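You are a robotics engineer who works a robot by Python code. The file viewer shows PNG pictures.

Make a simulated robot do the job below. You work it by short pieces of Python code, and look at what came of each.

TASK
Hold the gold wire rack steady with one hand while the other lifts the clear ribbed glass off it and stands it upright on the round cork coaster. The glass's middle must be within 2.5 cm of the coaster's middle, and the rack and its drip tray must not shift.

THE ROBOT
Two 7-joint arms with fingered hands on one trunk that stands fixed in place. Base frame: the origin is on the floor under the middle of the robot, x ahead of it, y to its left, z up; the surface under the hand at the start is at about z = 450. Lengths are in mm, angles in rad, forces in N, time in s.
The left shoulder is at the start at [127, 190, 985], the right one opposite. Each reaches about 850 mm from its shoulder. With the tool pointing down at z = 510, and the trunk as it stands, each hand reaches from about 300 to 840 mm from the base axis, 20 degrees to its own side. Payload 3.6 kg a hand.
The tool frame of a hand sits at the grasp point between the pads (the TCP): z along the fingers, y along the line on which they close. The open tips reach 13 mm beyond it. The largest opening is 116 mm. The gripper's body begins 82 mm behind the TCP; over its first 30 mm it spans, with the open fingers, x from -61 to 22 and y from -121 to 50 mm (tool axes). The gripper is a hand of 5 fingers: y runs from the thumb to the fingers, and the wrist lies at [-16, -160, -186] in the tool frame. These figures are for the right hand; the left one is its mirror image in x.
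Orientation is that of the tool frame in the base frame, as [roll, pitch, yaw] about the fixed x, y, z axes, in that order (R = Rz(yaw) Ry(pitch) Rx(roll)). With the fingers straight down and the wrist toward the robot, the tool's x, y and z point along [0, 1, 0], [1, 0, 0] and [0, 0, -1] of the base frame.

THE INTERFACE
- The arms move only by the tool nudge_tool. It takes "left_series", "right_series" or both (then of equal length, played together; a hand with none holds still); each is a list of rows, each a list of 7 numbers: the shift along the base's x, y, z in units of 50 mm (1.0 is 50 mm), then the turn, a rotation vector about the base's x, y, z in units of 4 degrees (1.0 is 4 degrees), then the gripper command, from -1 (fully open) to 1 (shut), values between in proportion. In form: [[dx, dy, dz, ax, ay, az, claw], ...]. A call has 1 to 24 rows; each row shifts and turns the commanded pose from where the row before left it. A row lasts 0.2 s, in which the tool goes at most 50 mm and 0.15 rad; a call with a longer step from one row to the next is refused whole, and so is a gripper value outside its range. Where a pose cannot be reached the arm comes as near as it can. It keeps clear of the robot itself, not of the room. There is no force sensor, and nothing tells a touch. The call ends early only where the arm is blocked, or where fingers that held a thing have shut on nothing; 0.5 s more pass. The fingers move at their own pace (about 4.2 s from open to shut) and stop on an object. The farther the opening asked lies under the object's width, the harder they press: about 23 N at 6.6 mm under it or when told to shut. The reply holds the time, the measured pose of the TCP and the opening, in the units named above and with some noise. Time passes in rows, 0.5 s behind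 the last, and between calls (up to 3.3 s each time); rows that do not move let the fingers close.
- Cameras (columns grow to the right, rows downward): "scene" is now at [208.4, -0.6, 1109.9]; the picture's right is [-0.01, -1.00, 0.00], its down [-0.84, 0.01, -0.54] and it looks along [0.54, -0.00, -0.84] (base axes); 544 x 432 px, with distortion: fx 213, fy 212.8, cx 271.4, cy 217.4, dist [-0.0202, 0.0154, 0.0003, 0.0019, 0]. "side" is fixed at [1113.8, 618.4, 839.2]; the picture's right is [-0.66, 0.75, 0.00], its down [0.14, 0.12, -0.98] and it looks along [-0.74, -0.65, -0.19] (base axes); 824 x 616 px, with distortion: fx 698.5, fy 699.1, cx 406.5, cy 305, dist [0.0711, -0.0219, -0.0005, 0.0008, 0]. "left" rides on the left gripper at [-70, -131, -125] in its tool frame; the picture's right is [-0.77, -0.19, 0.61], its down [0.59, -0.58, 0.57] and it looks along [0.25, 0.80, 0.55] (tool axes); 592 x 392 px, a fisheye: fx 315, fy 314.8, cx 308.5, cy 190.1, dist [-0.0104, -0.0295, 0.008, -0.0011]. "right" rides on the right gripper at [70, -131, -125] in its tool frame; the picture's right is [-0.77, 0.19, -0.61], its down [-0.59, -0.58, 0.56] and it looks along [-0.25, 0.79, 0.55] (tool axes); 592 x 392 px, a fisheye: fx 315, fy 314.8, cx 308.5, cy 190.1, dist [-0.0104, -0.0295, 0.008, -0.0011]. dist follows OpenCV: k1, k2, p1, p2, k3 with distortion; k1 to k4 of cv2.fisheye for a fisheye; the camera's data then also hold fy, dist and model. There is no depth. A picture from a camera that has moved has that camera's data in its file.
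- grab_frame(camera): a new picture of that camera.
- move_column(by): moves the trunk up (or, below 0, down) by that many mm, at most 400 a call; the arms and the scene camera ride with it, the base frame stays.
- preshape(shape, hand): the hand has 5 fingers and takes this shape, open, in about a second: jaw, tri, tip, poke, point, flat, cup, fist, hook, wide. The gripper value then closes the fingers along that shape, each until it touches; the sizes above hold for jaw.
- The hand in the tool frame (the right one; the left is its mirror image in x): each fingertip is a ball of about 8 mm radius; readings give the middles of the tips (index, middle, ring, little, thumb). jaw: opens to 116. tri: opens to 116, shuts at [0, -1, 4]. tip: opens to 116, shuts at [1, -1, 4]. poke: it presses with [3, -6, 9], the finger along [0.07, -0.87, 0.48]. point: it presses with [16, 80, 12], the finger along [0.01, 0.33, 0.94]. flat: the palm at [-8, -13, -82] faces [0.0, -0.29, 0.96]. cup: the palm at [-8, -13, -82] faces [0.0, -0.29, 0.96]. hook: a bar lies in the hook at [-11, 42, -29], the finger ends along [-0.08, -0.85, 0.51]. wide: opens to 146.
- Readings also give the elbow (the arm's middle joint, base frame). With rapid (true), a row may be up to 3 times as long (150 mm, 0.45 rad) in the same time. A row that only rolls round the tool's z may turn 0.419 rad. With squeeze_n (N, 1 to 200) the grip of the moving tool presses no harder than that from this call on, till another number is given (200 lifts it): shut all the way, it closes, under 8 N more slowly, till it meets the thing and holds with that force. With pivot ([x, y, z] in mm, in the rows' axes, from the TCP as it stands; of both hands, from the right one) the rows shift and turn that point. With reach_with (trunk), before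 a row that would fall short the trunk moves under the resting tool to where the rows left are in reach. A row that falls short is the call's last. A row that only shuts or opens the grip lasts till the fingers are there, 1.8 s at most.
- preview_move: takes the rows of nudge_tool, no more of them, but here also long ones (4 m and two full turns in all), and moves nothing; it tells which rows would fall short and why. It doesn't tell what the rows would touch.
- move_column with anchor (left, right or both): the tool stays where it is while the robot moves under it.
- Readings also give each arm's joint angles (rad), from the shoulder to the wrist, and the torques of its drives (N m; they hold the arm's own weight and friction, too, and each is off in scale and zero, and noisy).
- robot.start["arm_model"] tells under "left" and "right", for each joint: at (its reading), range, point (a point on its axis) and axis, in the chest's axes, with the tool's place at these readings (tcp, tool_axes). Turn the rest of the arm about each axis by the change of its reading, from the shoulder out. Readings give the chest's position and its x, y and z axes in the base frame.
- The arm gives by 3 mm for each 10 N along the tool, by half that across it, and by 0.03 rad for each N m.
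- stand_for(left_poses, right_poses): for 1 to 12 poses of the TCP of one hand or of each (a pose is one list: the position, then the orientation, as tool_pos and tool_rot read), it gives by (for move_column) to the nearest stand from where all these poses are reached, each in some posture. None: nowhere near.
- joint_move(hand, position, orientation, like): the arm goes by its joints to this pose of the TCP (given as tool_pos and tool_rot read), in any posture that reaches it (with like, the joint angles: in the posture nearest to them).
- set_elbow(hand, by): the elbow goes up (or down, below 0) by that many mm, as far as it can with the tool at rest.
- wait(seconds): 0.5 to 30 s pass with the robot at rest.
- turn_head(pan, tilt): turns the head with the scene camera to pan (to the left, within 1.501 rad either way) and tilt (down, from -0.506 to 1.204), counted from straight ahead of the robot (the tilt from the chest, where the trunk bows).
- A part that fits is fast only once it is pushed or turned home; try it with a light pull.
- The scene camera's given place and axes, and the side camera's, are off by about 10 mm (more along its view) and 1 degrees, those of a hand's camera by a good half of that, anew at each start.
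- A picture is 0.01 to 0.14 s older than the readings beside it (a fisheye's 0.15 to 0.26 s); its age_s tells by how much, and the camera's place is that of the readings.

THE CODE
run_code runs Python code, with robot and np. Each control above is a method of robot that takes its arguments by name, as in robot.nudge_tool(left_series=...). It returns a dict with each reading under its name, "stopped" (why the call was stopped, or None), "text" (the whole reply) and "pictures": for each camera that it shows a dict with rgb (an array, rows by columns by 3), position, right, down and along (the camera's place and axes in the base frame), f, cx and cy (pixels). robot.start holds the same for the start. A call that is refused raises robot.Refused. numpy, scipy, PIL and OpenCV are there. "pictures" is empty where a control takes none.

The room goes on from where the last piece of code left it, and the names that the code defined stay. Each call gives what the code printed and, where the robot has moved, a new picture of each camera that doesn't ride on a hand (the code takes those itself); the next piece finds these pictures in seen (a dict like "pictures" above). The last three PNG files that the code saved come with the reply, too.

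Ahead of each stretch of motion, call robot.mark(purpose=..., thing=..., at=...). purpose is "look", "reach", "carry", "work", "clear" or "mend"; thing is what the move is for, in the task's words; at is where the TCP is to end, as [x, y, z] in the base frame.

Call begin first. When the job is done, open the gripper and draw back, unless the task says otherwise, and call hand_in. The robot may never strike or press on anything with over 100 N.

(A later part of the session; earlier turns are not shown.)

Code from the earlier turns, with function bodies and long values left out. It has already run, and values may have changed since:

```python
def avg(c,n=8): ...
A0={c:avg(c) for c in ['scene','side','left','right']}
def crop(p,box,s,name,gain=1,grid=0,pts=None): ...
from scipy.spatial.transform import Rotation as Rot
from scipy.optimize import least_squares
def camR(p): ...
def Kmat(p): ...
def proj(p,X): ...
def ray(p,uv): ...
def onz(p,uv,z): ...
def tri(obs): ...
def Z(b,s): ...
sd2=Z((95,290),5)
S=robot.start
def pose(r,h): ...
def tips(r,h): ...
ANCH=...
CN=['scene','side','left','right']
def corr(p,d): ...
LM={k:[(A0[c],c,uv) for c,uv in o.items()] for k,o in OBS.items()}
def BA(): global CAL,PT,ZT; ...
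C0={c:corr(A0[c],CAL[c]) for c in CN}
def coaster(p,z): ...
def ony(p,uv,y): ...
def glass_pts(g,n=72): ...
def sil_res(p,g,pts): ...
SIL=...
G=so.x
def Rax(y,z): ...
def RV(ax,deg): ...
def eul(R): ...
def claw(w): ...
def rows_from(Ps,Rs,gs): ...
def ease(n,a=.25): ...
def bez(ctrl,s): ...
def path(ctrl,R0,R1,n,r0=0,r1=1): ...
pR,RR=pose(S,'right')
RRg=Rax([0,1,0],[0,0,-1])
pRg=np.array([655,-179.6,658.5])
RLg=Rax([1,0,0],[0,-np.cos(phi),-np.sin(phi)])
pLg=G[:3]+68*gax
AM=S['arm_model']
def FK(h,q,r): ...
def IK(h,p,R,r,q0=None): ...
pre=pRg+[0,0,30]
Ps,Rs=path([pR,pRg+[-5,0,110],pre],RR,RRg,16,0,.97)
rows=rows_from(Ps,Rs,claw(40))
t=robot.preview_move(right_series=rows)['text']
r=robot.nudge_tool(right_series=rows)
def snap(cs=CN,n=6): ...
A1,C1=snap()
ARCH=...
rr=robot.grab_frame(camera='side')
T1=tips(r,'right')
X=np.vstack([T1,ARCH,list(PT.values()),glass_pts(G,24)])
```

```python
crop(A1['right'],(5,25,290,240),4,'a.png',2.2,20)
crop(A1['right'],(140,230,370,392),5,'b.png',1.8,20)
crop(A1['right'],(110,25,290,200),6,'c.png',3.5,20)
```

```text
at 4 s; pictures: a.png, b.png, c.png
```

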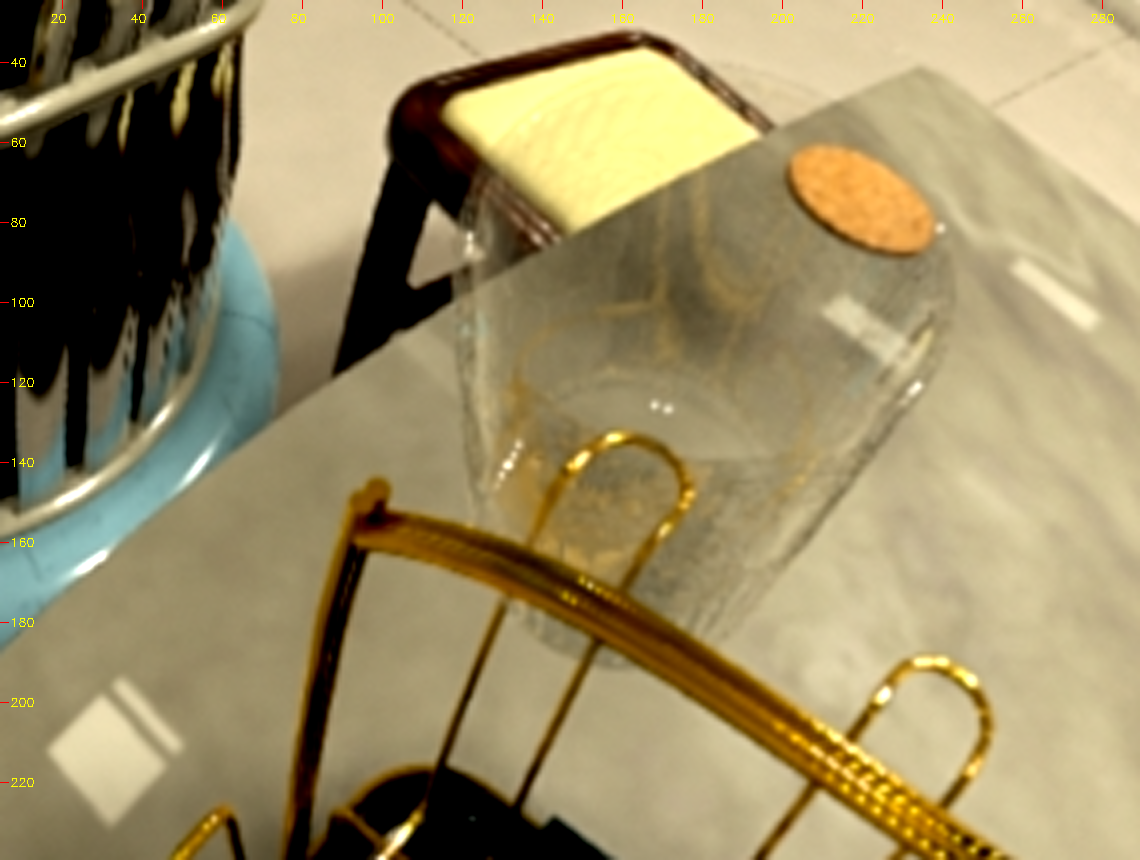

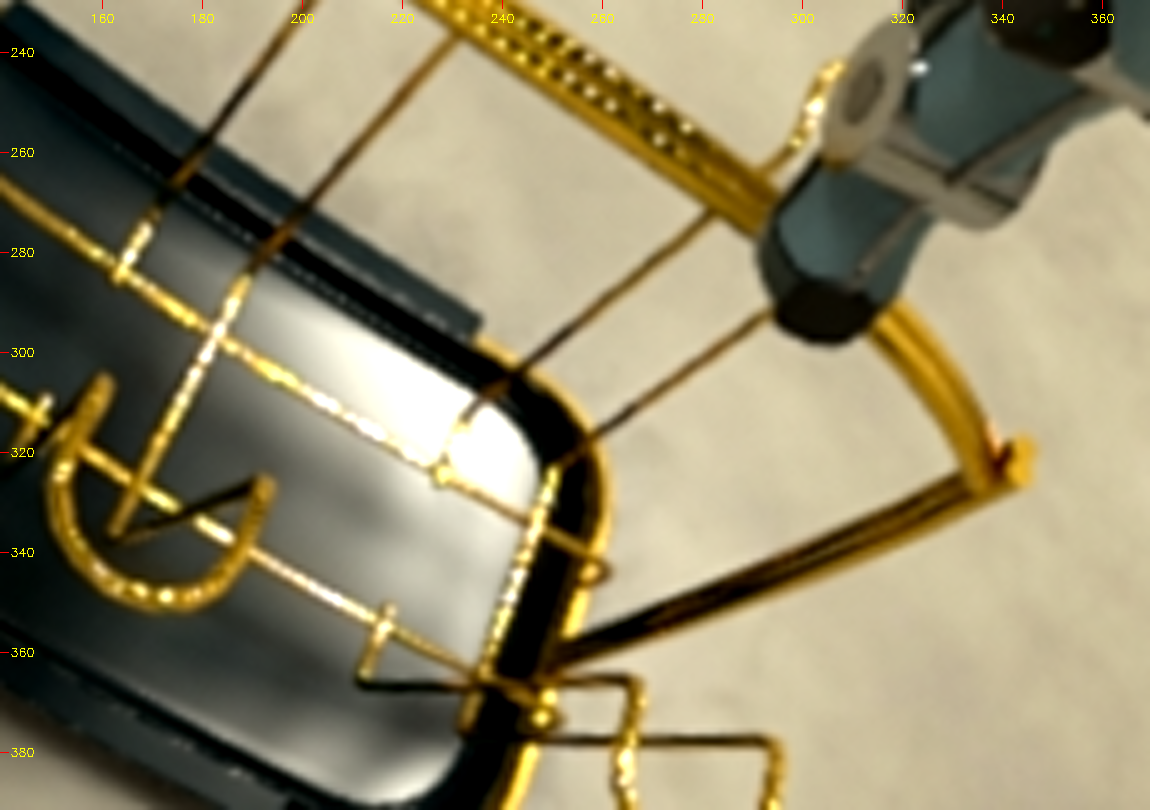

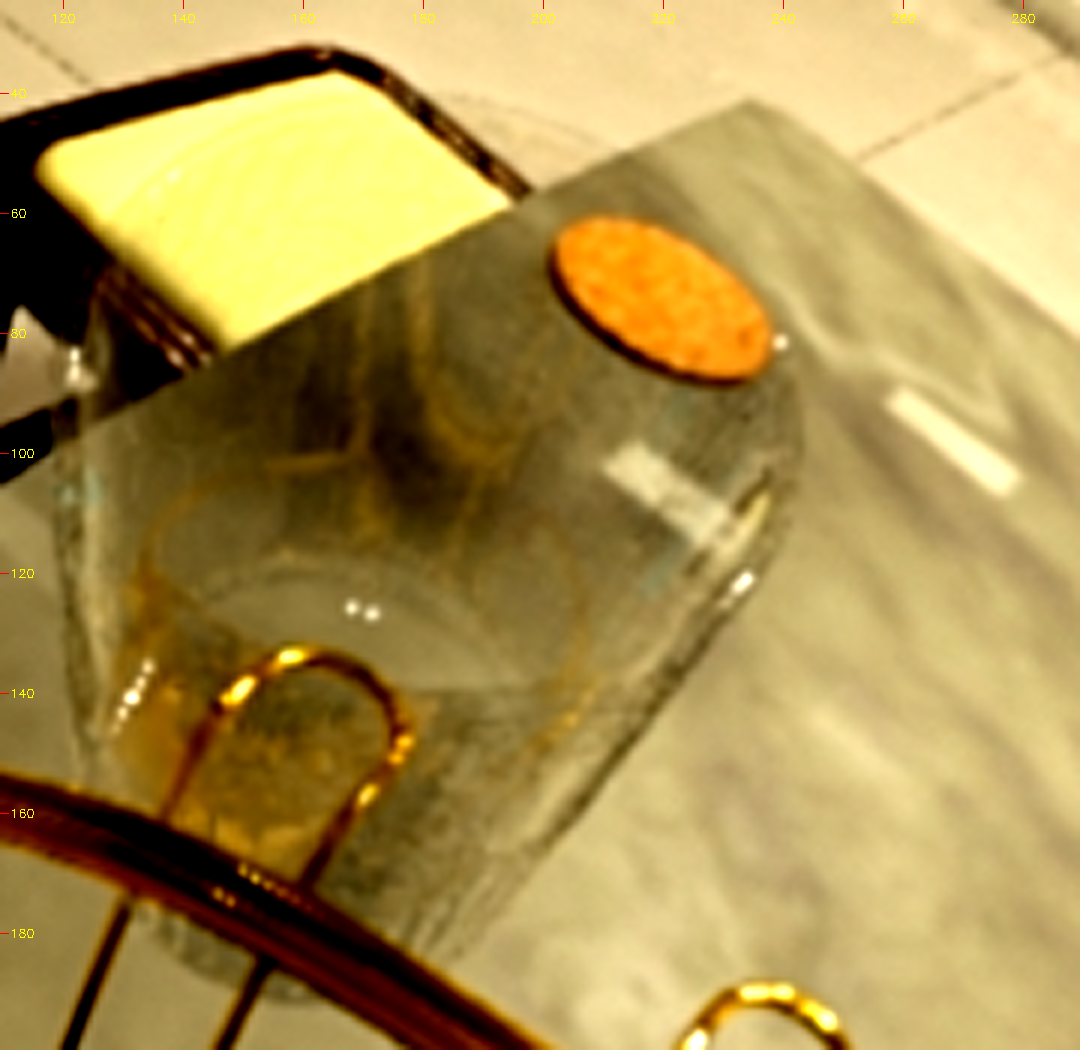

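```python
ra=Z((5,25),4); rb=Z((140,230),5); rc=Z((110,25),6)
for k,uv in {'D_nr':ra(46,751),'D_fr':ra(111,829),'D_fl':ra(186,747),'D_nl':ra(122,674),'post_near':ra(371,489),'post_far':rb(1024,461),'pMR_near':rb(106,381),'pFR_near':rb(639,682),
 'B_nr':rc(886,403),'B_nl':rc(906,387),'B_fl':rc(1021,480),'B_fr':rc(1002,499),'A_nr':rc(601,468),'A_nl':rc(637,440)}.items(): LM[k].append((A1['right'],'right',uv))
sb=Z((130,230),8); scb=Z((300,120),12)
ANCH+=[(A1['side'],'side',T1[0],sb(506,505),1.2),(A1['side'],'side',T1[1],sb(395,512),1.2),(A1['side'],'side',T1[2],sb(290,500),1.2),
(A1['scene'],'scene',T1[0],scb(308,555),.7),(A1['scene'],'scene',T1[4],scb(540,522),.7),(A1['right'],'right',T1[0],np.array([311.5,211]),1.5)]
BA()
C0={c:corr(A0[c],CAL[c]) for c in CN}; C1={c:corr(A1[c],CAL[c]) for c in CN}
SIL=[(C0['side'],SIL[0][1]),(C0['right'],SIL[1][1]),(C0['scene'],SIL[2][1]),(C1['right'],[rc(*q) for q in [(52,500),(62,630),(78,760),(160,950),(230,992),(300,1003),(460,950),(560,840),(680,695),(770,575),(804,440),(795,370),(600,135),(470,95),(200,135)]])]
so=least_squares(lambda g:np.concatenate([sil_res(p,g,q) for p,q in SIL]),G,loss='soft_l1')
G=so.x; print(G,so.fun.round(1))
yA=np.interp(655,[PT['post_near'][0],PT['post_far'][0]],[PT['post_near'][1],PT['post_far'][1]]); print('yA',yA)
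ARCH=np.array([ony(C0['side'],sd2(*q),yA) for q in [(145,262),(200,207),(260,166),(340,128),(440,99),(560,77),(700,64),(800,76),(860,100),(900,122)]]); print(ARCH)
print([ony(C1['right'],q,yA) for q in (rb(740,195),rb(600,95),ra(820,752))])
for z in (454,456,458): print(z,coaster(C0['scene'],z),coaster(C0['side'],z))
```

```text
cost 30.666979181993536 239 ZT 448.6070595292194 1.0286829710342251
scene [ -1.58    3.854 -21.439] [ 0.115  0.778 -0.908] 0.002800919273110897
side [ -1.508   7.778 -10.479] [ 0.174 -0.262  0.029] -0.0015847163555569403
left [-0.846  1.162 -1.807] [ 0.039 -0.185  0.109] -0.0010225126382927318
right [-2.975  1.838 -0.504] [0.291 0.253 0.411] -0.006738225149833433
A_fl [523.6 262.3 448.7] [1.5 1.1 1.1] [[0.2, 0.2], [0.0, 0.3], [-0.1, -0.1]]
A_fr [524.  231.2 448.7] [1.4 1.1 1.1] [[-0.0, 0.1], [-0.0, 0.3], [0.2, -0.0]]
A_nr [467.2 230.8 448.6] [1.4 1.2 1.1] [[-0.0, -0.1], [0.0, -0.1], [-0.2, -0.0]]
A_nl [467.2 259.9 448.6] [1.5 1.3 1.1] [[-0.0, -0.1], [-0.0, -0.1], [-0.0, -0.1]]
B_fl [586.8 430.5 448.6] [2.  1.7 1.1] [[0.2, -0.1], [0.1, 0.3], [0.6, -0.6]]
B_fr [585.2 399.7 448.6] [1.9 1.6 1.1] [[0.1, 0.1], [-0.2, -0.1], [-0.0, 0.0]]
B_nr [520.8 400.  448.6] [1.8 1.3 1.1] [[-0.1, -0.1], [0.1, -0.0], [-0.4, 0.4]]
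B_nl [520.9 427.6 448.6] [1.9 1.3 1.1] [[-0.1, -0.1], [-0.1, 0.0], [-0.1, -0.1]]
C_fl [ 619.3 -351.1  448.6] [1.2 1.4 1.1] [[-0.1, 0.3], [-0.5, -0.1], [-0.3, 0.2]]
C_fr [ 619.6 -378.8  448.6] [1.2 1.5 1.1] [[0.1, 0.1], [0.1, 0.0], [0.0, -0.4]]
C_nr [ 595.3 -377.1  448.6] [1.3 1.4 1.1] [[-0.0, -0.2], [0.5, 0.1], [0.5, -0.2]]
C_nl [ 595.  -348.3  448.6] [1.5 1.5 1.1] [[-0.2, -0.1], [0.2, 0.2]]
D_fr [ 427.9 -206.5  448.6] [1.  1.  1.1] [[0.0, -0.1], [-0.4, 0.2], [-0.2, -0.4]]
D_nr [ 392.  -205.5  448.6] [1.1 1.1 1.1] [[-0.0, -0.2], [-0.2, -0.1], [-0.2, -0.3]]
D_nl [ 392.8 -166.4  448.6] [1.1 1.1 1.1] [[0.0, -0.2], [0.4, -0.0], [-0.1, 0.2]]
D_fl [ 428.  -167.4  448.6] [1.  1.  1.1] [[0.0, -0.1], [-0.1, 0.1], [-0.1, -0.2]]
post_far [ 728.9 -180.1  633.5] [0.7 0.8 0.9] [[0.1, -0.1], [0.7, 0.7], [0.9, 0.1], [0.0, 0.2], [0.3, -0.2]]
post_near [ 496.8 -180.8  634.5] [0.8 0.8 0.8] [[0.1, 0.1], [-0.6, -0.2], [-0.6, 1.8], [0.7, 0.1]]
pFL_far [ 710.4 -124.3  611.3] [0.8 0.9 1. ] [[0.1, 0.1], [0.0, 0.1], [-0.1, -0.2], [0.1, -0.3]]
pFR_near [ 684.1 -235.9  611.6] [0.7 0.7 1. ] [[-0.0, 0.3], [0.3, -0.1], [-0.1, 0.2], [0.4, 0.3]]
pMR_near [ 597.9 -235.4  610.2] [0.6 0.7 1. ] [[-0.2, 0.0], [-0.3, 0.2], [0.7, -0.3], [-0.3, -0.3]]
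[[0.3, 0.0], [-0.6, 0.0], [-0.7, 0.2], [0.1, -0.2], [0.3, -0.5], [0.4, -0.8], [0.1, -0.1], [-0.5, -0.8], [-1.0, -1.2], [-0.8, -1.9], [0.2, -0.2], [-0.8, 0.6], [0.3, -1.0], [0.7, -0.4], [-1.2, 0.4], [-0.3, 0.2], [1.0, -0.4], [-0.8, 1.2], [-1.7, -1.9], [-0.9, 0.3], [-0.8, 0.1], [-2.0, 2.4], [0.9, -5.3], [0.4, -1.0], [0.8, -0.8], [1.2, -0.0], [0.7, 0.8], [-0.5, 0.6], [-2.9, 0.4]]
[ 529.189 -126.716  613.646    0.013   -0.353   34.224   40.682   96.165] [-0.1 -0.7 -0.2  0.5 -0.6  0.8  0.7  0.3  0.2  1.   1.4  0.9  0.9 -0.2 -0.5 -0.2  1.1  0.7 -0.3 -0.  -1.4  0.  -0.2 -0.3  1.3  0.   0.4 -0.2 -0.3
  0.7 -0.4 -0.7  0.2  0.6 -0.1  0.   0.2 -0.4 -0.6  0.3  0.7  0.2 -0.8 -0.8  0.  -0.5 -0.1]
yA -180.32552207722026
[[ 725.12  -180.326  627.672]
 [ 710.433 -180.326  638.783]
 [ 694.363 -180.326  646.421]
 [ 672.555 -180.326  652.662]
 [ 644.446 -180.326  655.957]
 [ 609.063 -180.326  656.678]
 [ 565.152 -180.326  654.034]
 [ 532.032 -180.326  645.915]
 [ 511.473 -180.326  635.911]
 [ 497.43  -180.326  627.263]]
[array([ 656.375, -180.326,  652.542]), array([ 631.877, -180.326,  653.586]), array([ 591.068, -180.326,  653.98 ])]
454 (array([426.424, 350.003,  46.283]), np.float64(0.9061043394823706)) (array([427.346, 349.843,  50.03 ]), np.float64(0.548633271794466))
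456 (array([425.731, 348.964,  46.146]), np.float64(0.9034072845411214)) (array([431.015, 351.293,  49.766]), np.float64(0.5457419692287913))
458 (array([425.039, 347.926,  46.008]), np.float64(0.9007102295998689)) (array([434.684, 352.743,  49.503]), np.float64(0.5428506666631135))
at 4 s; pictures: none, as the robot has not moved
```

```python
pRg=np.array([654,-180.6,657.])
robot.mark(purpose='reach',thing='gold wire rack',at=pRg.tolist())
p,R=pose(r,'right')
Ps,Rs=path([p,pRg],R,R,5)
rows=rows_from(Ps,Rs,claw(26))+[[0,0,0,0,0,0,1]]*2
r=robot.nudge_tool(right_series=rows,squeeze_n=7); print(r['text'])
A2,C2=snap()
X=np.vstack([tips(r,'right'),ARCH,list(PT.values()),glass_pts(G,24)])
crop(A2['right'],(0,0,592,392),2,'a.png',1,20,proj(C2['right'],X))
crop(A2['side'],(95,230,330,500),4,'b.png',1.3,20,proj(C2['side'],X))
crop(A2['scene'],(290,130,380,255),8,'c.png',1.3,10,proj(C2['scene'],X))
```

```text
time_s: 7.2
left_tool_pos: [551.5, 233.4, 908.0]
left_tool_rot: [-3.14, -0.001, 1.571]
left_grip_width: 115.9
left_shape: jaw
left_fingertips: [[-9.7, 66.2, 4.9], [10.5, 66.2, 4.8], [27.7, 65.2, -0.7], [43.7, 66.3, -18.9], [0.4, -67.3, 3.6]]
left_joint angles: [0.951, 0.925, 0.154, 2.327, 0.866, -2.004, 0.688]
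left_joint torques: [10.45, 7.17, 5.02, 1.35, -0.64, 1.03, -0.04]
left_elbow: [317.3, 405.8, 861.8]
right_tool_pos: [655.0, -181.6, 659.4]
right_tool_rot: [3.139, -0.001, -3.141]
right_grip_width: 12.9
right_shape: jaw
right_fingertips: [[8.2, 9.9, 5.0], [-9.7, 9.9, 4.3], [-26.9, 6.7, -0.7], [-44.2, 6.3, -16.8], [0.1, -13.6, 4.2]]
right_joint angles: [1.176, 0.702, -0.323, 0.749, 1.628, -1.58, -1.552]
right_joint torques: [16.44, 9.38, 4.82, 6.11, 1.51, -0.28, 0.25]
right_elbow: [381.7, -324.4, 857.5]
right joints allow a turn about the tool's z of: [3.316, 0.0]
trunk travel left (down, up): [-180.0, 582.0]
chest position: [89.1, -0.1, 987.9]
chest axes: [[0.9545, 0.0001, -0.2982], [-0.0001, 1.0, 0.0001], [0.2982, 0.0, 0.9545]]
head pan, tilt: [-0.007, 1.004]
at 7 s; pictures: scene, side, a.png, b.png, c.png
```

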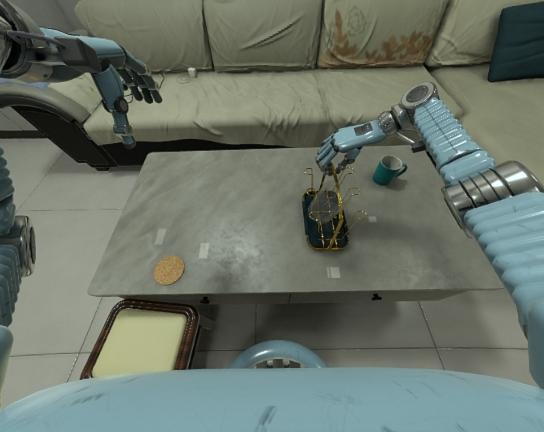

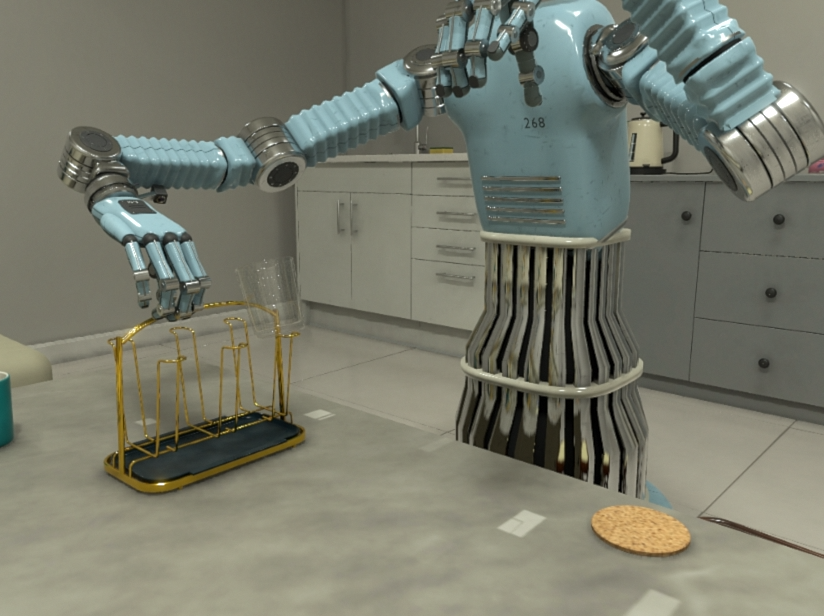

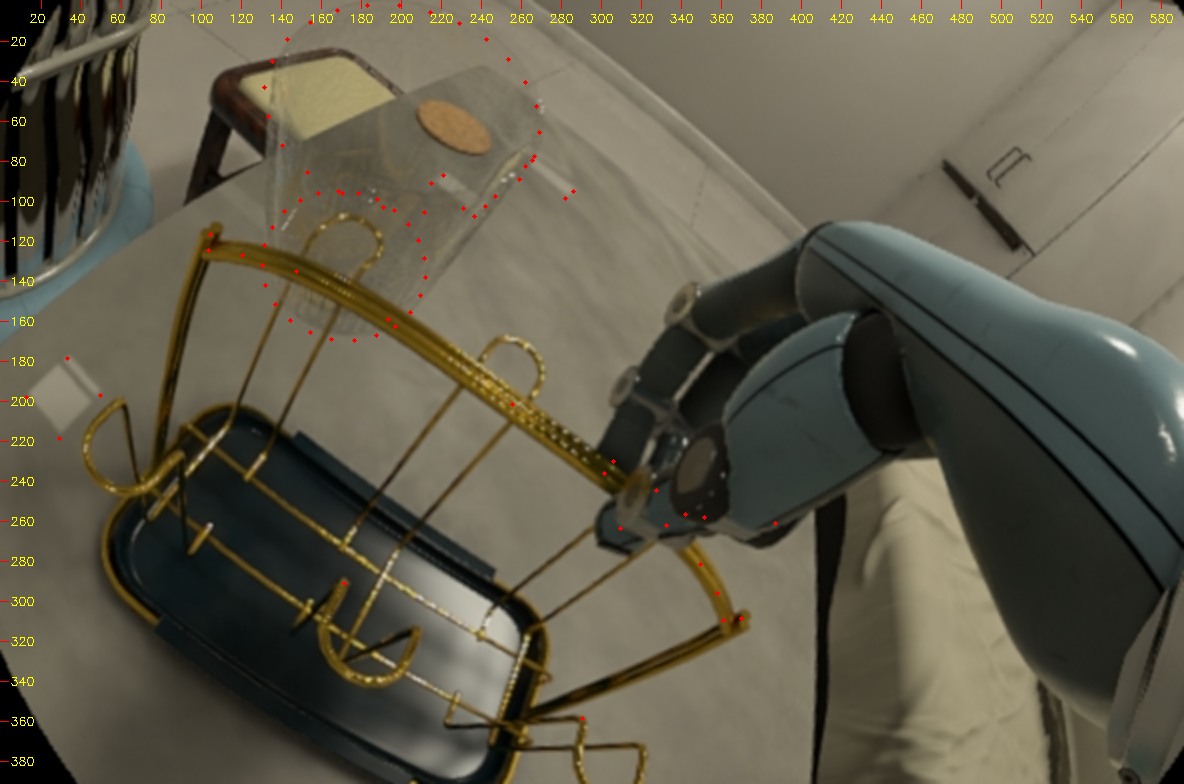

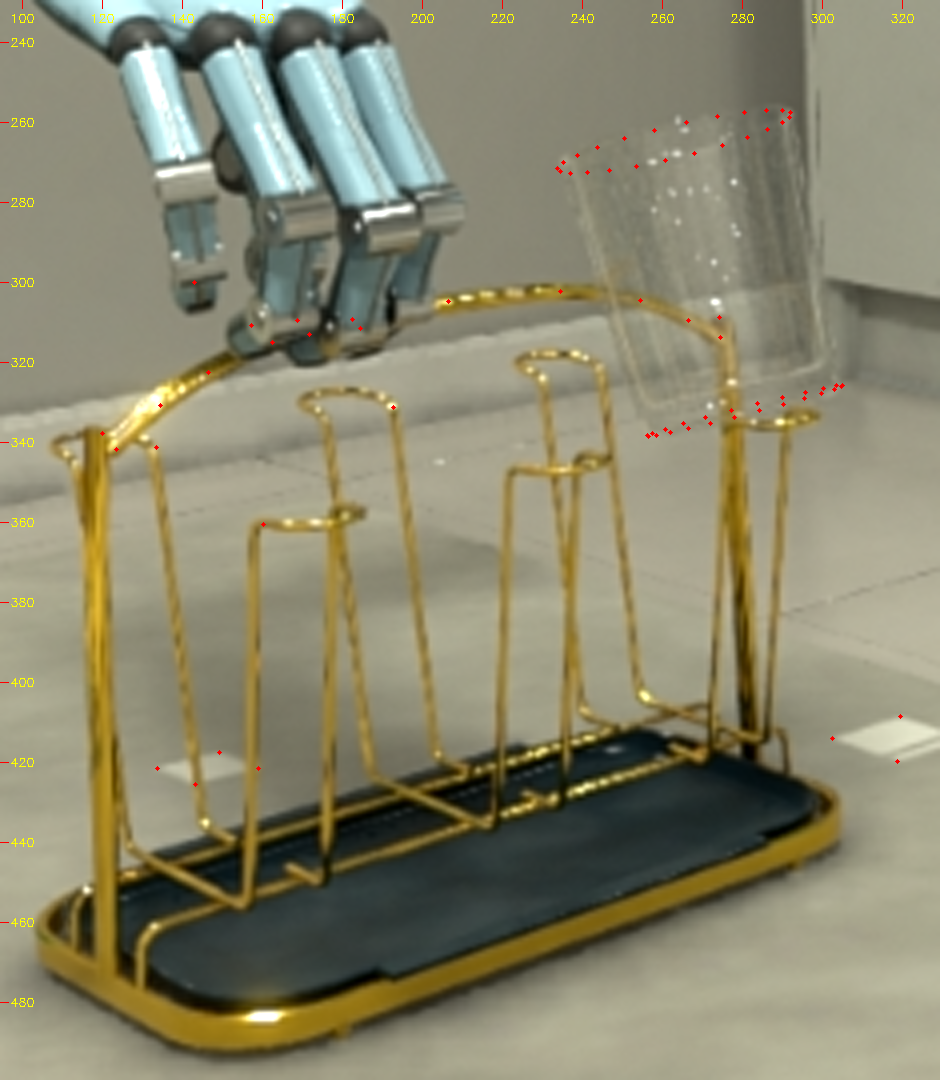

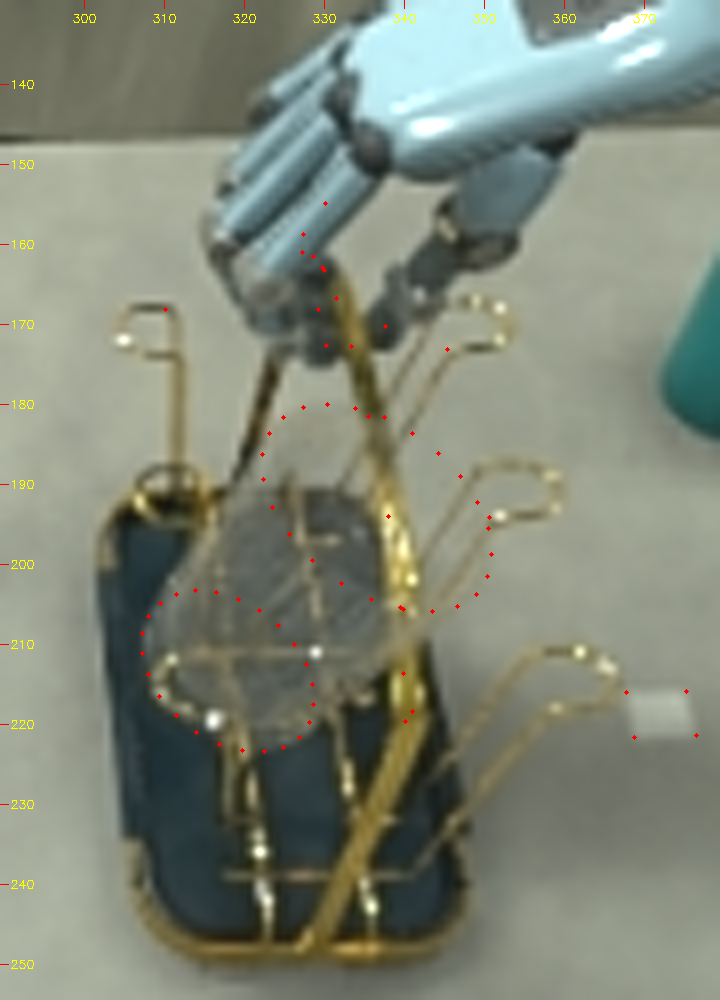

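```python
gax=np.array([0.005,-0.342,1]); gax/=np.linalg.norm(gax)
phi=np.radians(18.9+25)
RLg=Rax([1,0,0],[0,-np.cos(phi),-np.sin(phi)]); pLg=G[:3]+66*gax; print(pLg)
robot.mark(purpose='reach',thing='clear ribbed glass',at=pLg.tolist())
p,R=pose(r,'left')
Ps,Rs=path([p,pLg-RLg[:,2]*170,pLg-RLg[:,2]*65],R,RLg,16,0,.9)
rows=rows_from(Ps,Rs,claw(106)); print(np.abs(rows).max(0))
t=robot.preview_move(left_series=rows+rows_from([Ps[-1],pLg],[RLg,RLg],claw(106)))['text']; print(t)
assert t.startswith('every row')
r=robot.nudge_tool(left_series=rows); print(r['text'])
A3,C3=snap()
X=np.vstack([tips(r,'left'),list(PT.values()),glass_pts(G,24)])
crop(A3['left'],(0,0,592,392),2,'a.png',1.3,20,proj(C3['left'],X))
crop(A3['side'],(170,170,400,360),5,'b.png',1.3,20,proj(C3['side'],X))
crop(A3['right'],(60,0,360,220),4,'c.png',2,20,proj(C3['right'],X))
```

```text
[ 529.501 -148.074  676.094]
[0.047 0.581 0.349 1.068 0.002 0.001 0.828]
every row is in reach
left fingertips at the last pose, as now bent (base frame): [[595.0, -157.0, 680.0], [595.0, -144.0, 666.0], [595.0, -128.0, 657.0], [595.0, -102.0, 659.0], [462.0, -150.0, 674.0]]
time_s: 10.8
left_tool_pos: [529.2, -100.9, 721.8]
left_tool_rot: [-3.139, 0.803, 1.569]
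left_grip_width: 106.4
left_shape: jaw
left_fingertips: [[-8.5, 60.9, 5.6], [10.2, 61.0, 3.8], [28.0, 61.8, 0.5], [44.1, 63.7, -17.6], [0.6, -61.0, 4.1]]
left_joint angles: [0.625, 0.382, -0.67, 2.213, 0.051, -1.175, 1.449]
left_joint torques: [8.42, -0.08, 4.41, 6.78, -0.57, 1.25, -0.21]
left_elbow: [244.6, 272.3, 708.0]
right_tool_pos: [654.8, -181.5, 659.7]
right_tool_rot: [3.139, -0.001, -3.141]
right_grip_width: 13.0
right_shape: jaw
right_fingertips: [[8.2, 9.9, 5.0], [-9.7, 9.9, 4.3], [-27.2, 6.4, -1.6], [-44.2, 6.3, -16.8], [-1.9, -12.6, 4.0]]
right_joint angles: [1.176, 0.702, -0.321, 0.754, 1.628, -1.58, -1.548]
right_joint torques: [17.01, 9.33, 4.95, 6.05, 1.41, 0.04, 0.16]
right_elbow: [381.6, -322.3, 859.5]
left joints allow a turn about the tool's z of: [5.934, -0.698]
trunk travel left (down, up): [-180.0, 582.0]
chest position: [89.1, -0.2, 987.6]
chest axes: [[0.9544, 0.0001, -0.2984], [0.0, 1.0, 0.0001], [0.2984, -0.0001, 0.9544]]
head pan, tilt: [-0.007, 1.004]
at 11 s; pictures: scene, side, a.png, b.png, c.png
```

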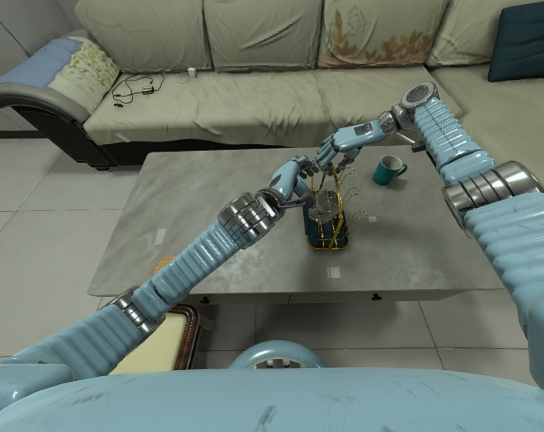

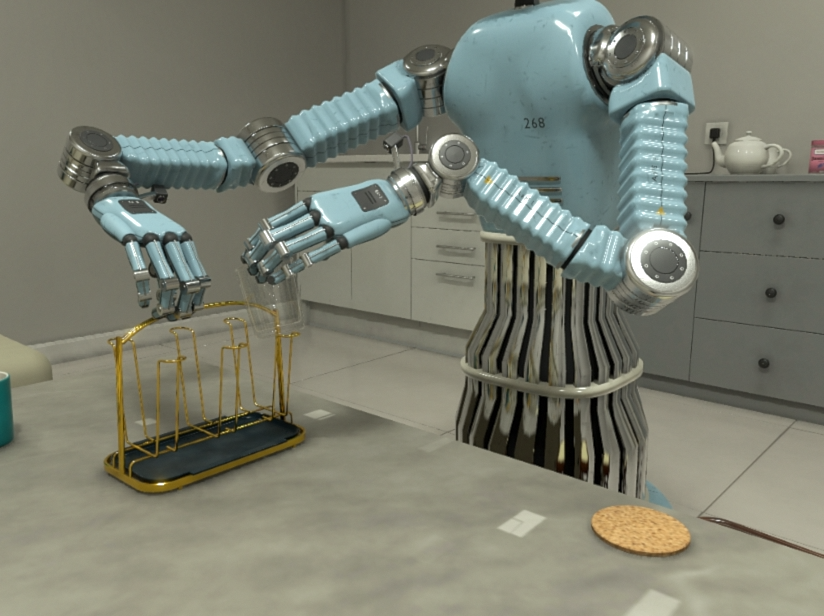

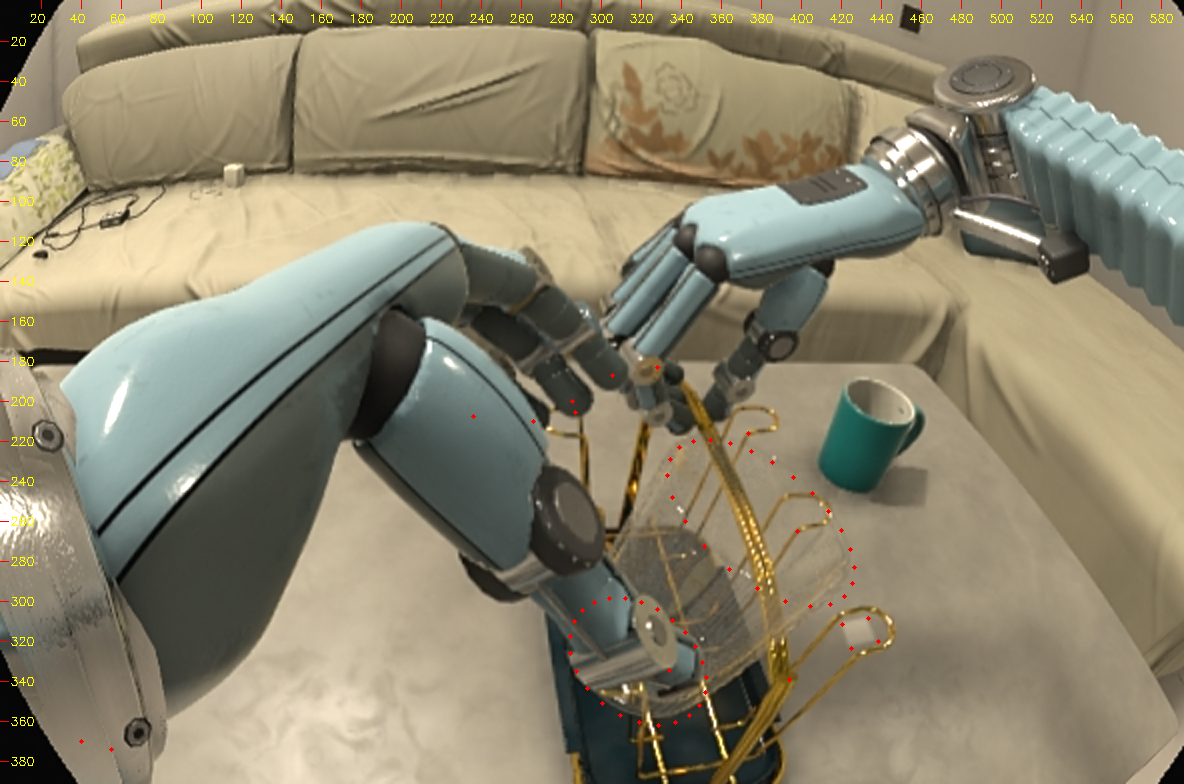

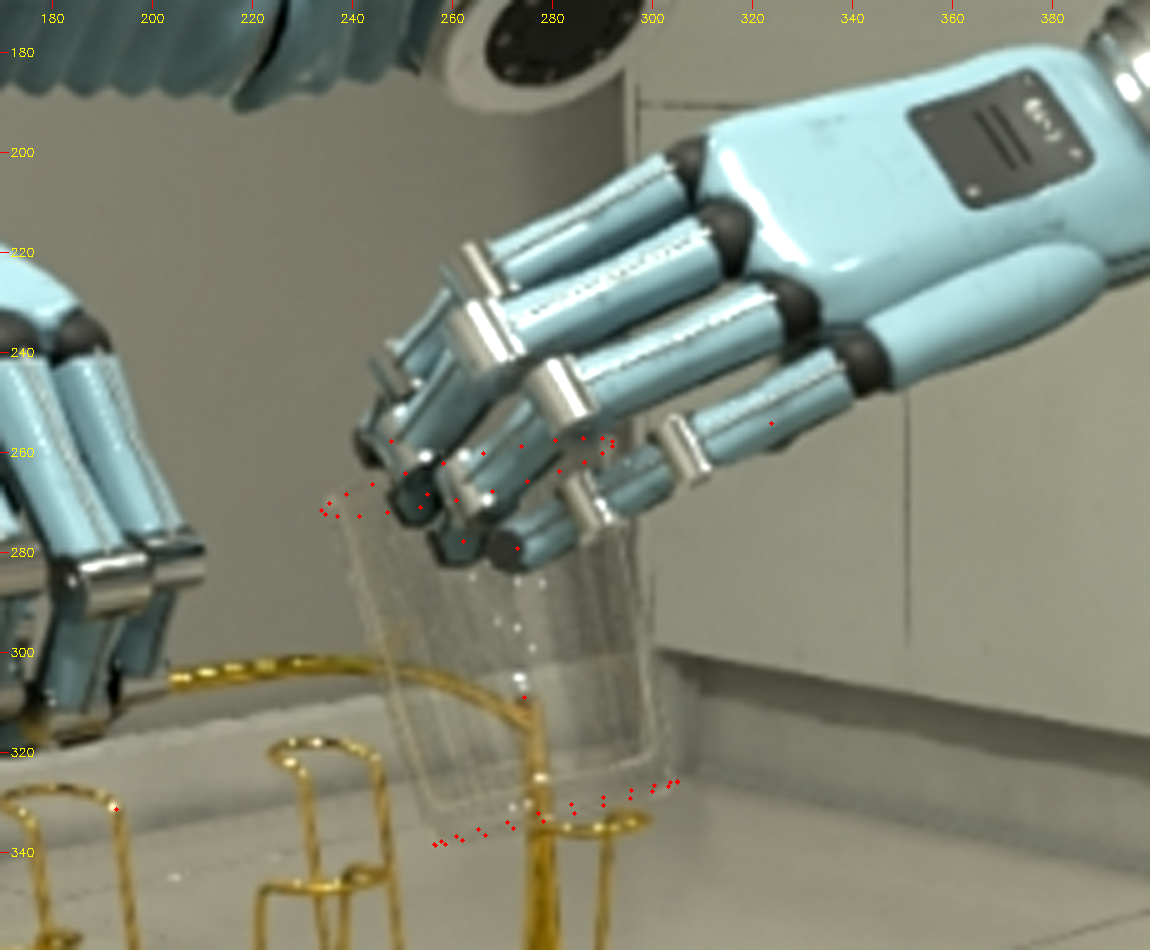

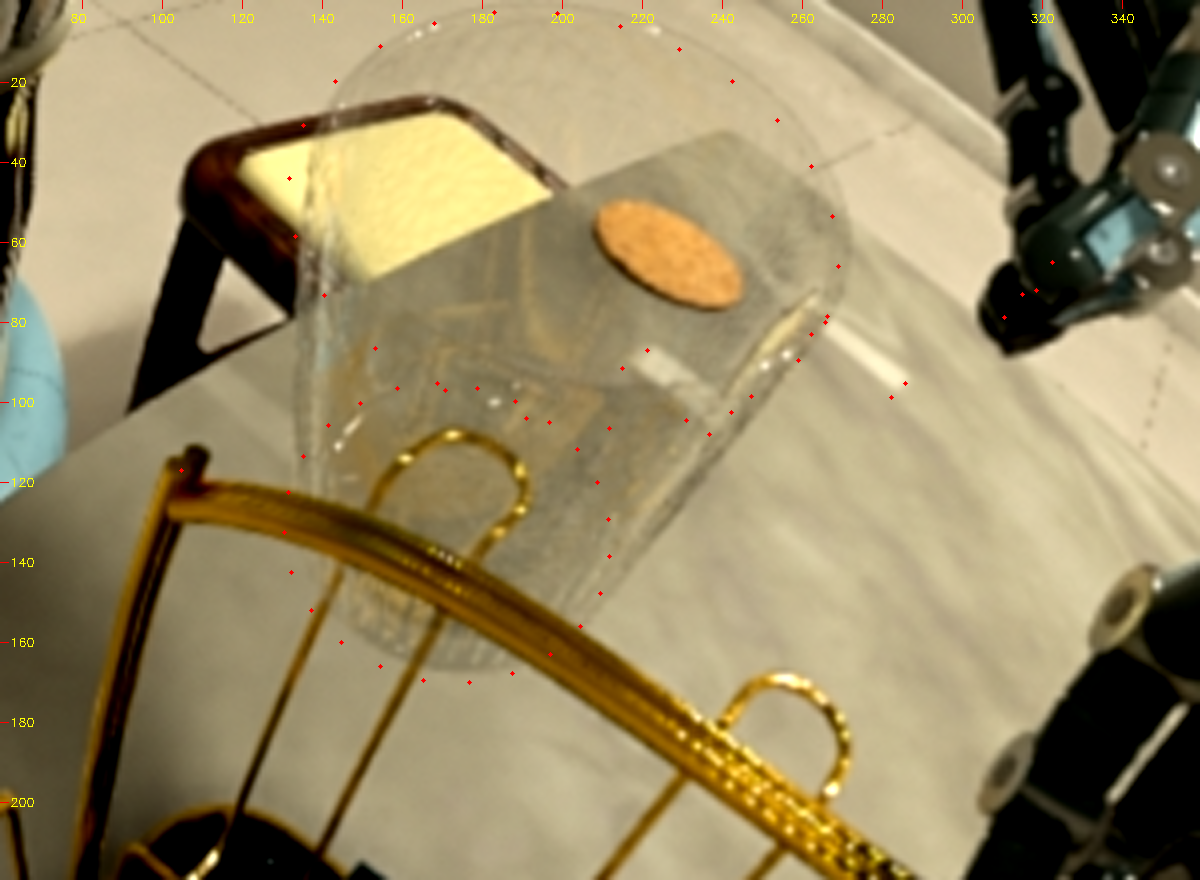

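```python
pLg=np.array([530.5,-148.7,675.5])
robot.mark(purpose='reach',thing='clear ribbed glass',at=pLg.tolist())
p,R=pose(r,'left')
Ps,Rs=path([p,pLg],R,R,7)
gL=claw(64)
rows=rows_from(Ps,Rs,[claw(w) for w in (106,106,106,106,106,102,96)])+[[0,0,0,0,0,0,gL]]*2
r=robot.nudge_tool(left_series=rows,squeeze_n=15); print(r['text'])
A4,C4=snap()
X=np.vstack([tips(r,'left'),list(PT.values()),glass_pts(G,24)])
crop(A4['left'],(200,100,480,392),4,'a.png',1.6,20,proj(C4['left'],X))
crop(A4['side'],(170,210,360,360),6,'b.png',1.3,20,proj(C4['side'],X))
crop(A4['right'],(60,0,360,220),4,'c.png',2,20,proj(C4['right'],X))
```

```text
time_s: 13.9
left_tool_pos: [529.7, -147.3, 674.1]
left_tool_rot: [-3.139, 0.803, 1.569]
left_grip_width: 85.6
left_shape: jaw
left_fingertips: [[-9.2, 45.2, 5.2], [9.8, 44.8, 4.7], [26.6, 42.5, -1.3], [43.6, 43.8, -16.6], [-0.3, -52.2, 5.4]]
left_joint angles: [0.607, 0.262, -0.768, 2.021, -0.103, -1.051, 1.485]
left_joint torques: [8.7, -2.05, 3.61, 7.09, -0.66, 1.42, -0.18]
left_elbow: [235.2, 228.8, 692.9]
right_tool_pos: [655.0, -181.5, 659.6]
right_tool_rot: [3.138, -0.001, -3.141]
right_grip_width: 12.5
right_shape: jaw
right_fingertips: [[9.2, 10.1, 4.2], [-9.7, 9.9, 4.3], [-27.2, 6.4, -1.6], [-44.2, 6.3, -16.8], [0.5, -12.9, 3.8]]
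right_joint angles: [1.176, 0.702, -0.321, 0.752, 1.628, -1.58, -1.548]
right_joint torques: [16.7, 8.84, 4.83, 6.24, 1.52, -0.2, 0.21]
right_elbow: [382.8, -322.7, 859.2]
left joints allow a turn about the tool's z of: [2.443, -1.047]
trunk travel left (down, up): [-180.0, 582.0]
chest position: [89.1, -0.2, 987.6]
chest axes: [[0.9544, 0.0001, -0.2985], [-0.0001, 1.0, 0.0001], [0.2985, -0.0001, 0.9544]]
head pan, tilt: [-0.007, 1.004]
at 14 s; pictures: scene, side, a.png, b.png, c.png
```

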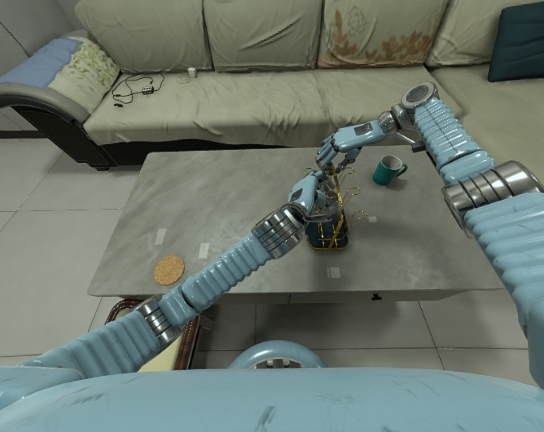

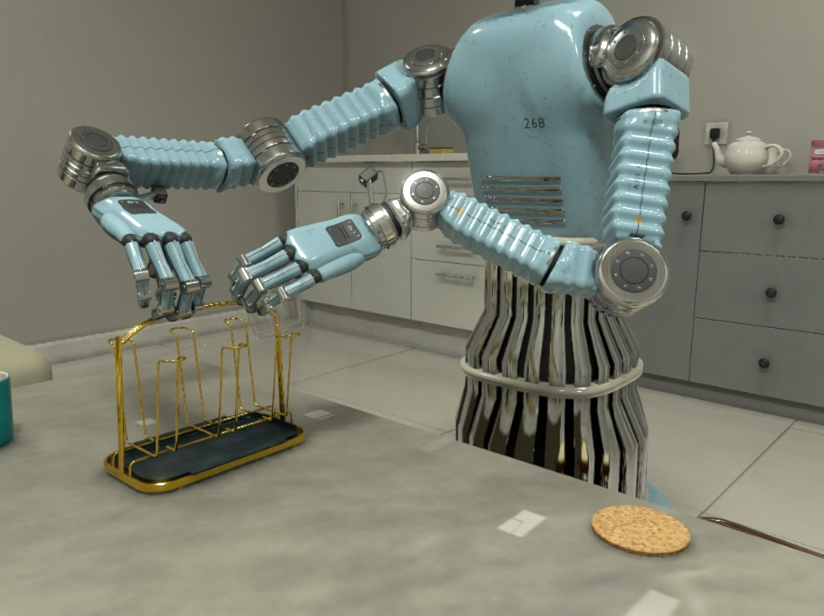

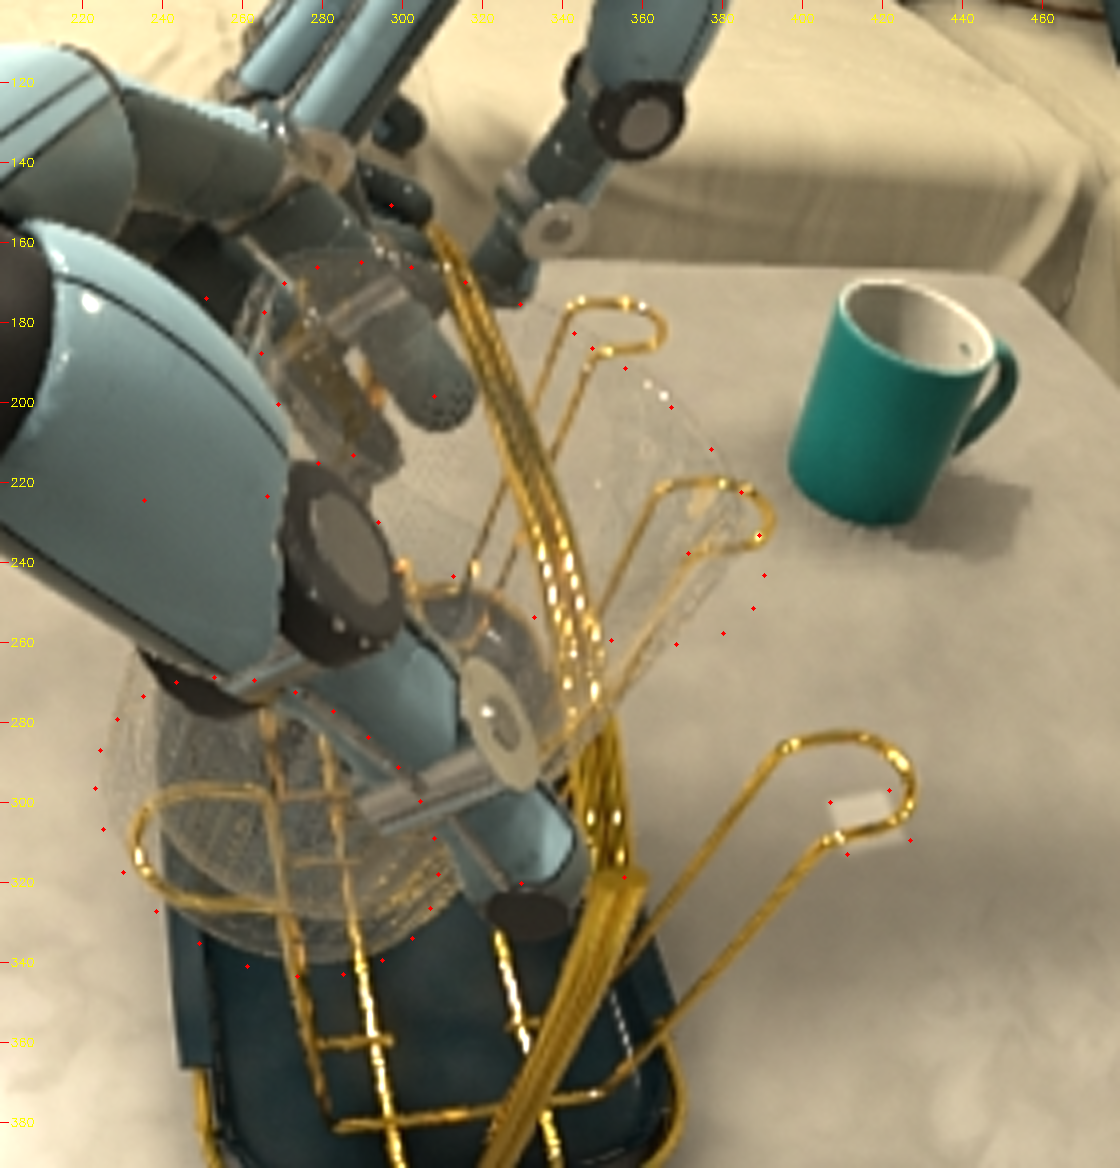

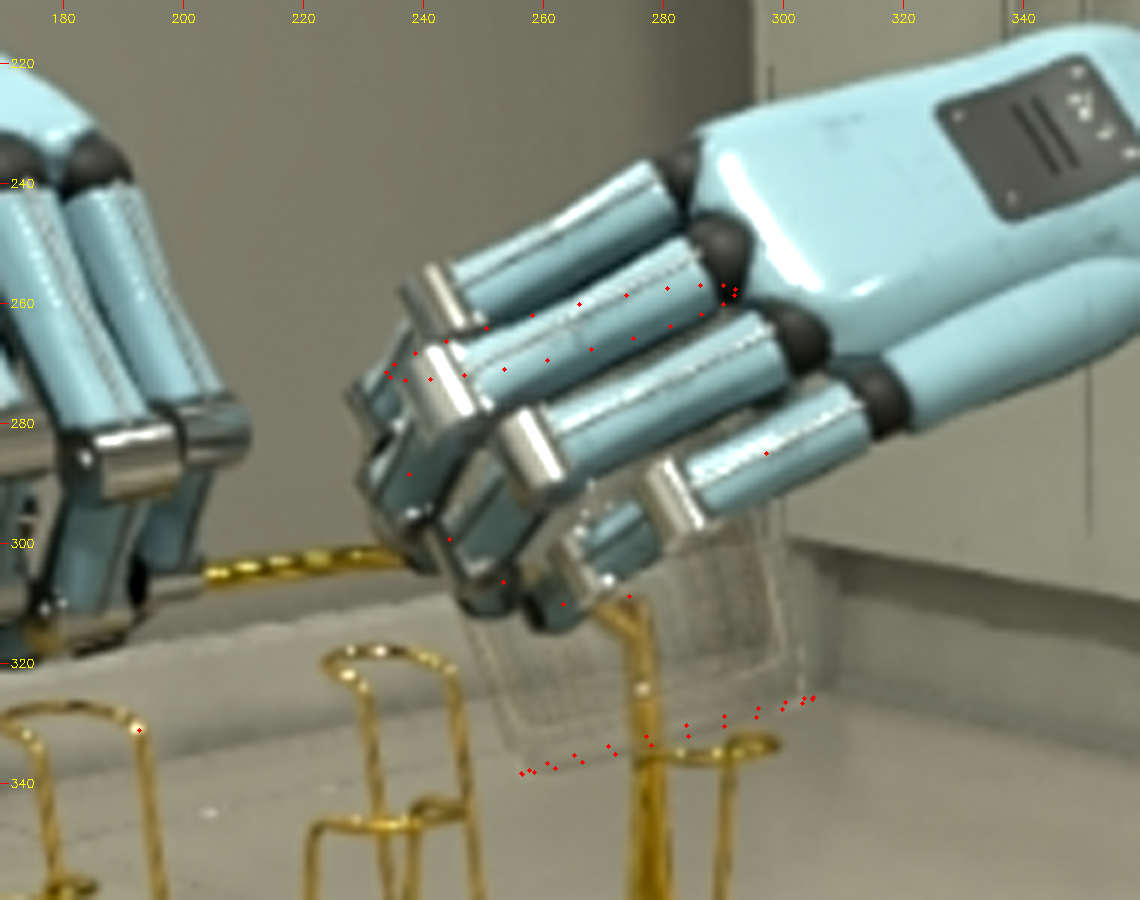

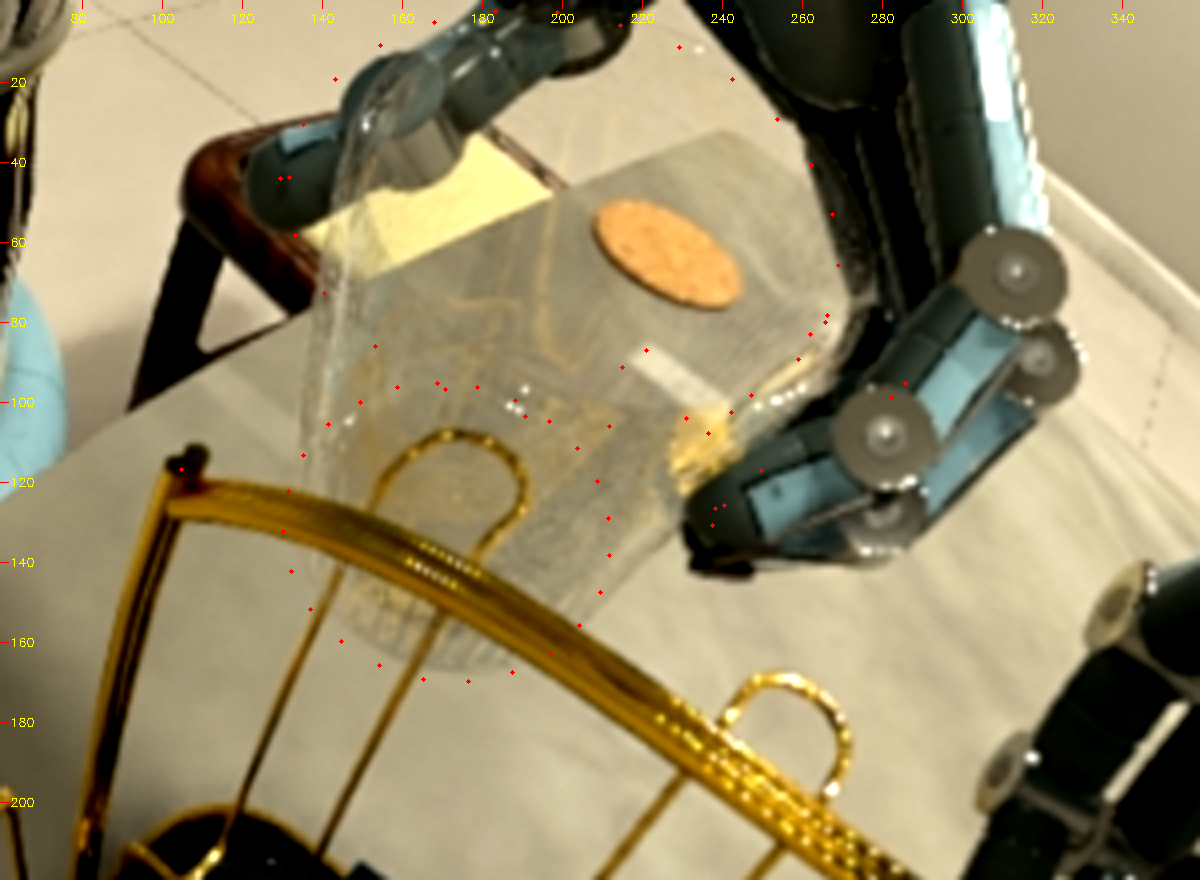

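```python
r4=r
p4,R4=pose(r,'left')
robot.mark(purpose='carry',thing='clear ribbed glass',at=[427,350,520])
Ps,Rs=path([p4,p4+[0,8,30],p4+[0,35,50]],R4,R4,7)
r=robot.nudge_tool(left_series=rows_from(Ps,Rs,gL)); print(r['text'])
A5,C5=snap(); r5=r
p5,R5=pose(r,'left')
GP=(glass_pts(G,36)-p4)@R4@R5.T+p5
X=np.vstack([tips(r,'left'),GP])
crop(A5['left'],(200,130,420,370),5,'a.png',2,20,proj(C5['left'],X))
crop(A5['side'],(230,200,360,320),8,'b.png',2,20,proj(C5['side'],X))
crop(A5['right'],(100,0,360,170),4,'c.png',2.5,20,proj(C5['right'],X))
```

```text
time_s: 15.7
left_tool_pos: [531.0, -112.6, 725.0]
left_tool_rot: [-3.139, 0.804, 1.568]
left_grip_width: 85.2
left_shape: jaw
left_fingertips: [[-8.0, 44.8, 5.8], [9.8, 44.8, 4.7], [27.6, 41.6, -0.7], [43.6, 43.8, -16.6], [-0.3, -52.2, 5.4]]
left_joint angles: [0.644, 0.344, -0.681, 2.194, 0.033, -1.196, 1.447]
left_joint torques: [9.21, -1.36, 4.48, 7.11, -0.72, 1.83, -0.17]
left_elbow: [250.6, 256.3, 705.6]
right_tool_pos: [655.0, -181.6, 659.5]
right_tool_rot: [3.138, -0.001, -3.141]
right_grip_width: 12.5
right_shape: jaw
right_fingertips: [[9.2, 10.1, 4.2], [-9.7, 9.9, 4.3], [-27.2, 6.4, -1.6], [-44.2, 6.3, -16.8], [0.5, -12.9, 3.8]]
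right_joint angles: [1.176, 0.702, -0.321, 0.749, 1.628, -1.58, -1.552]
right_joint torques: [17.24, 8.51, 4.33, 5.85, 1.42, -0.11, 0.16]
right_elbow: [381.9, -323.2, 860.2]
left joints allow a turn about the tool's z of: [5.934, -0.698]
trunk travel left (down, up): [-180.0, 582.0]
chest position: [90.8, -0.0, 988.5]
chest axes: [[0.9545, 0.0001, -0.2981], [0.0, 1.0, 0.0001], [0.2981, -0.0001, 0.9545]]
head pan, tilt: [-0.007, 1.004]
at 16 s; pictures: scene, side, a.png, b.png, c.png
```

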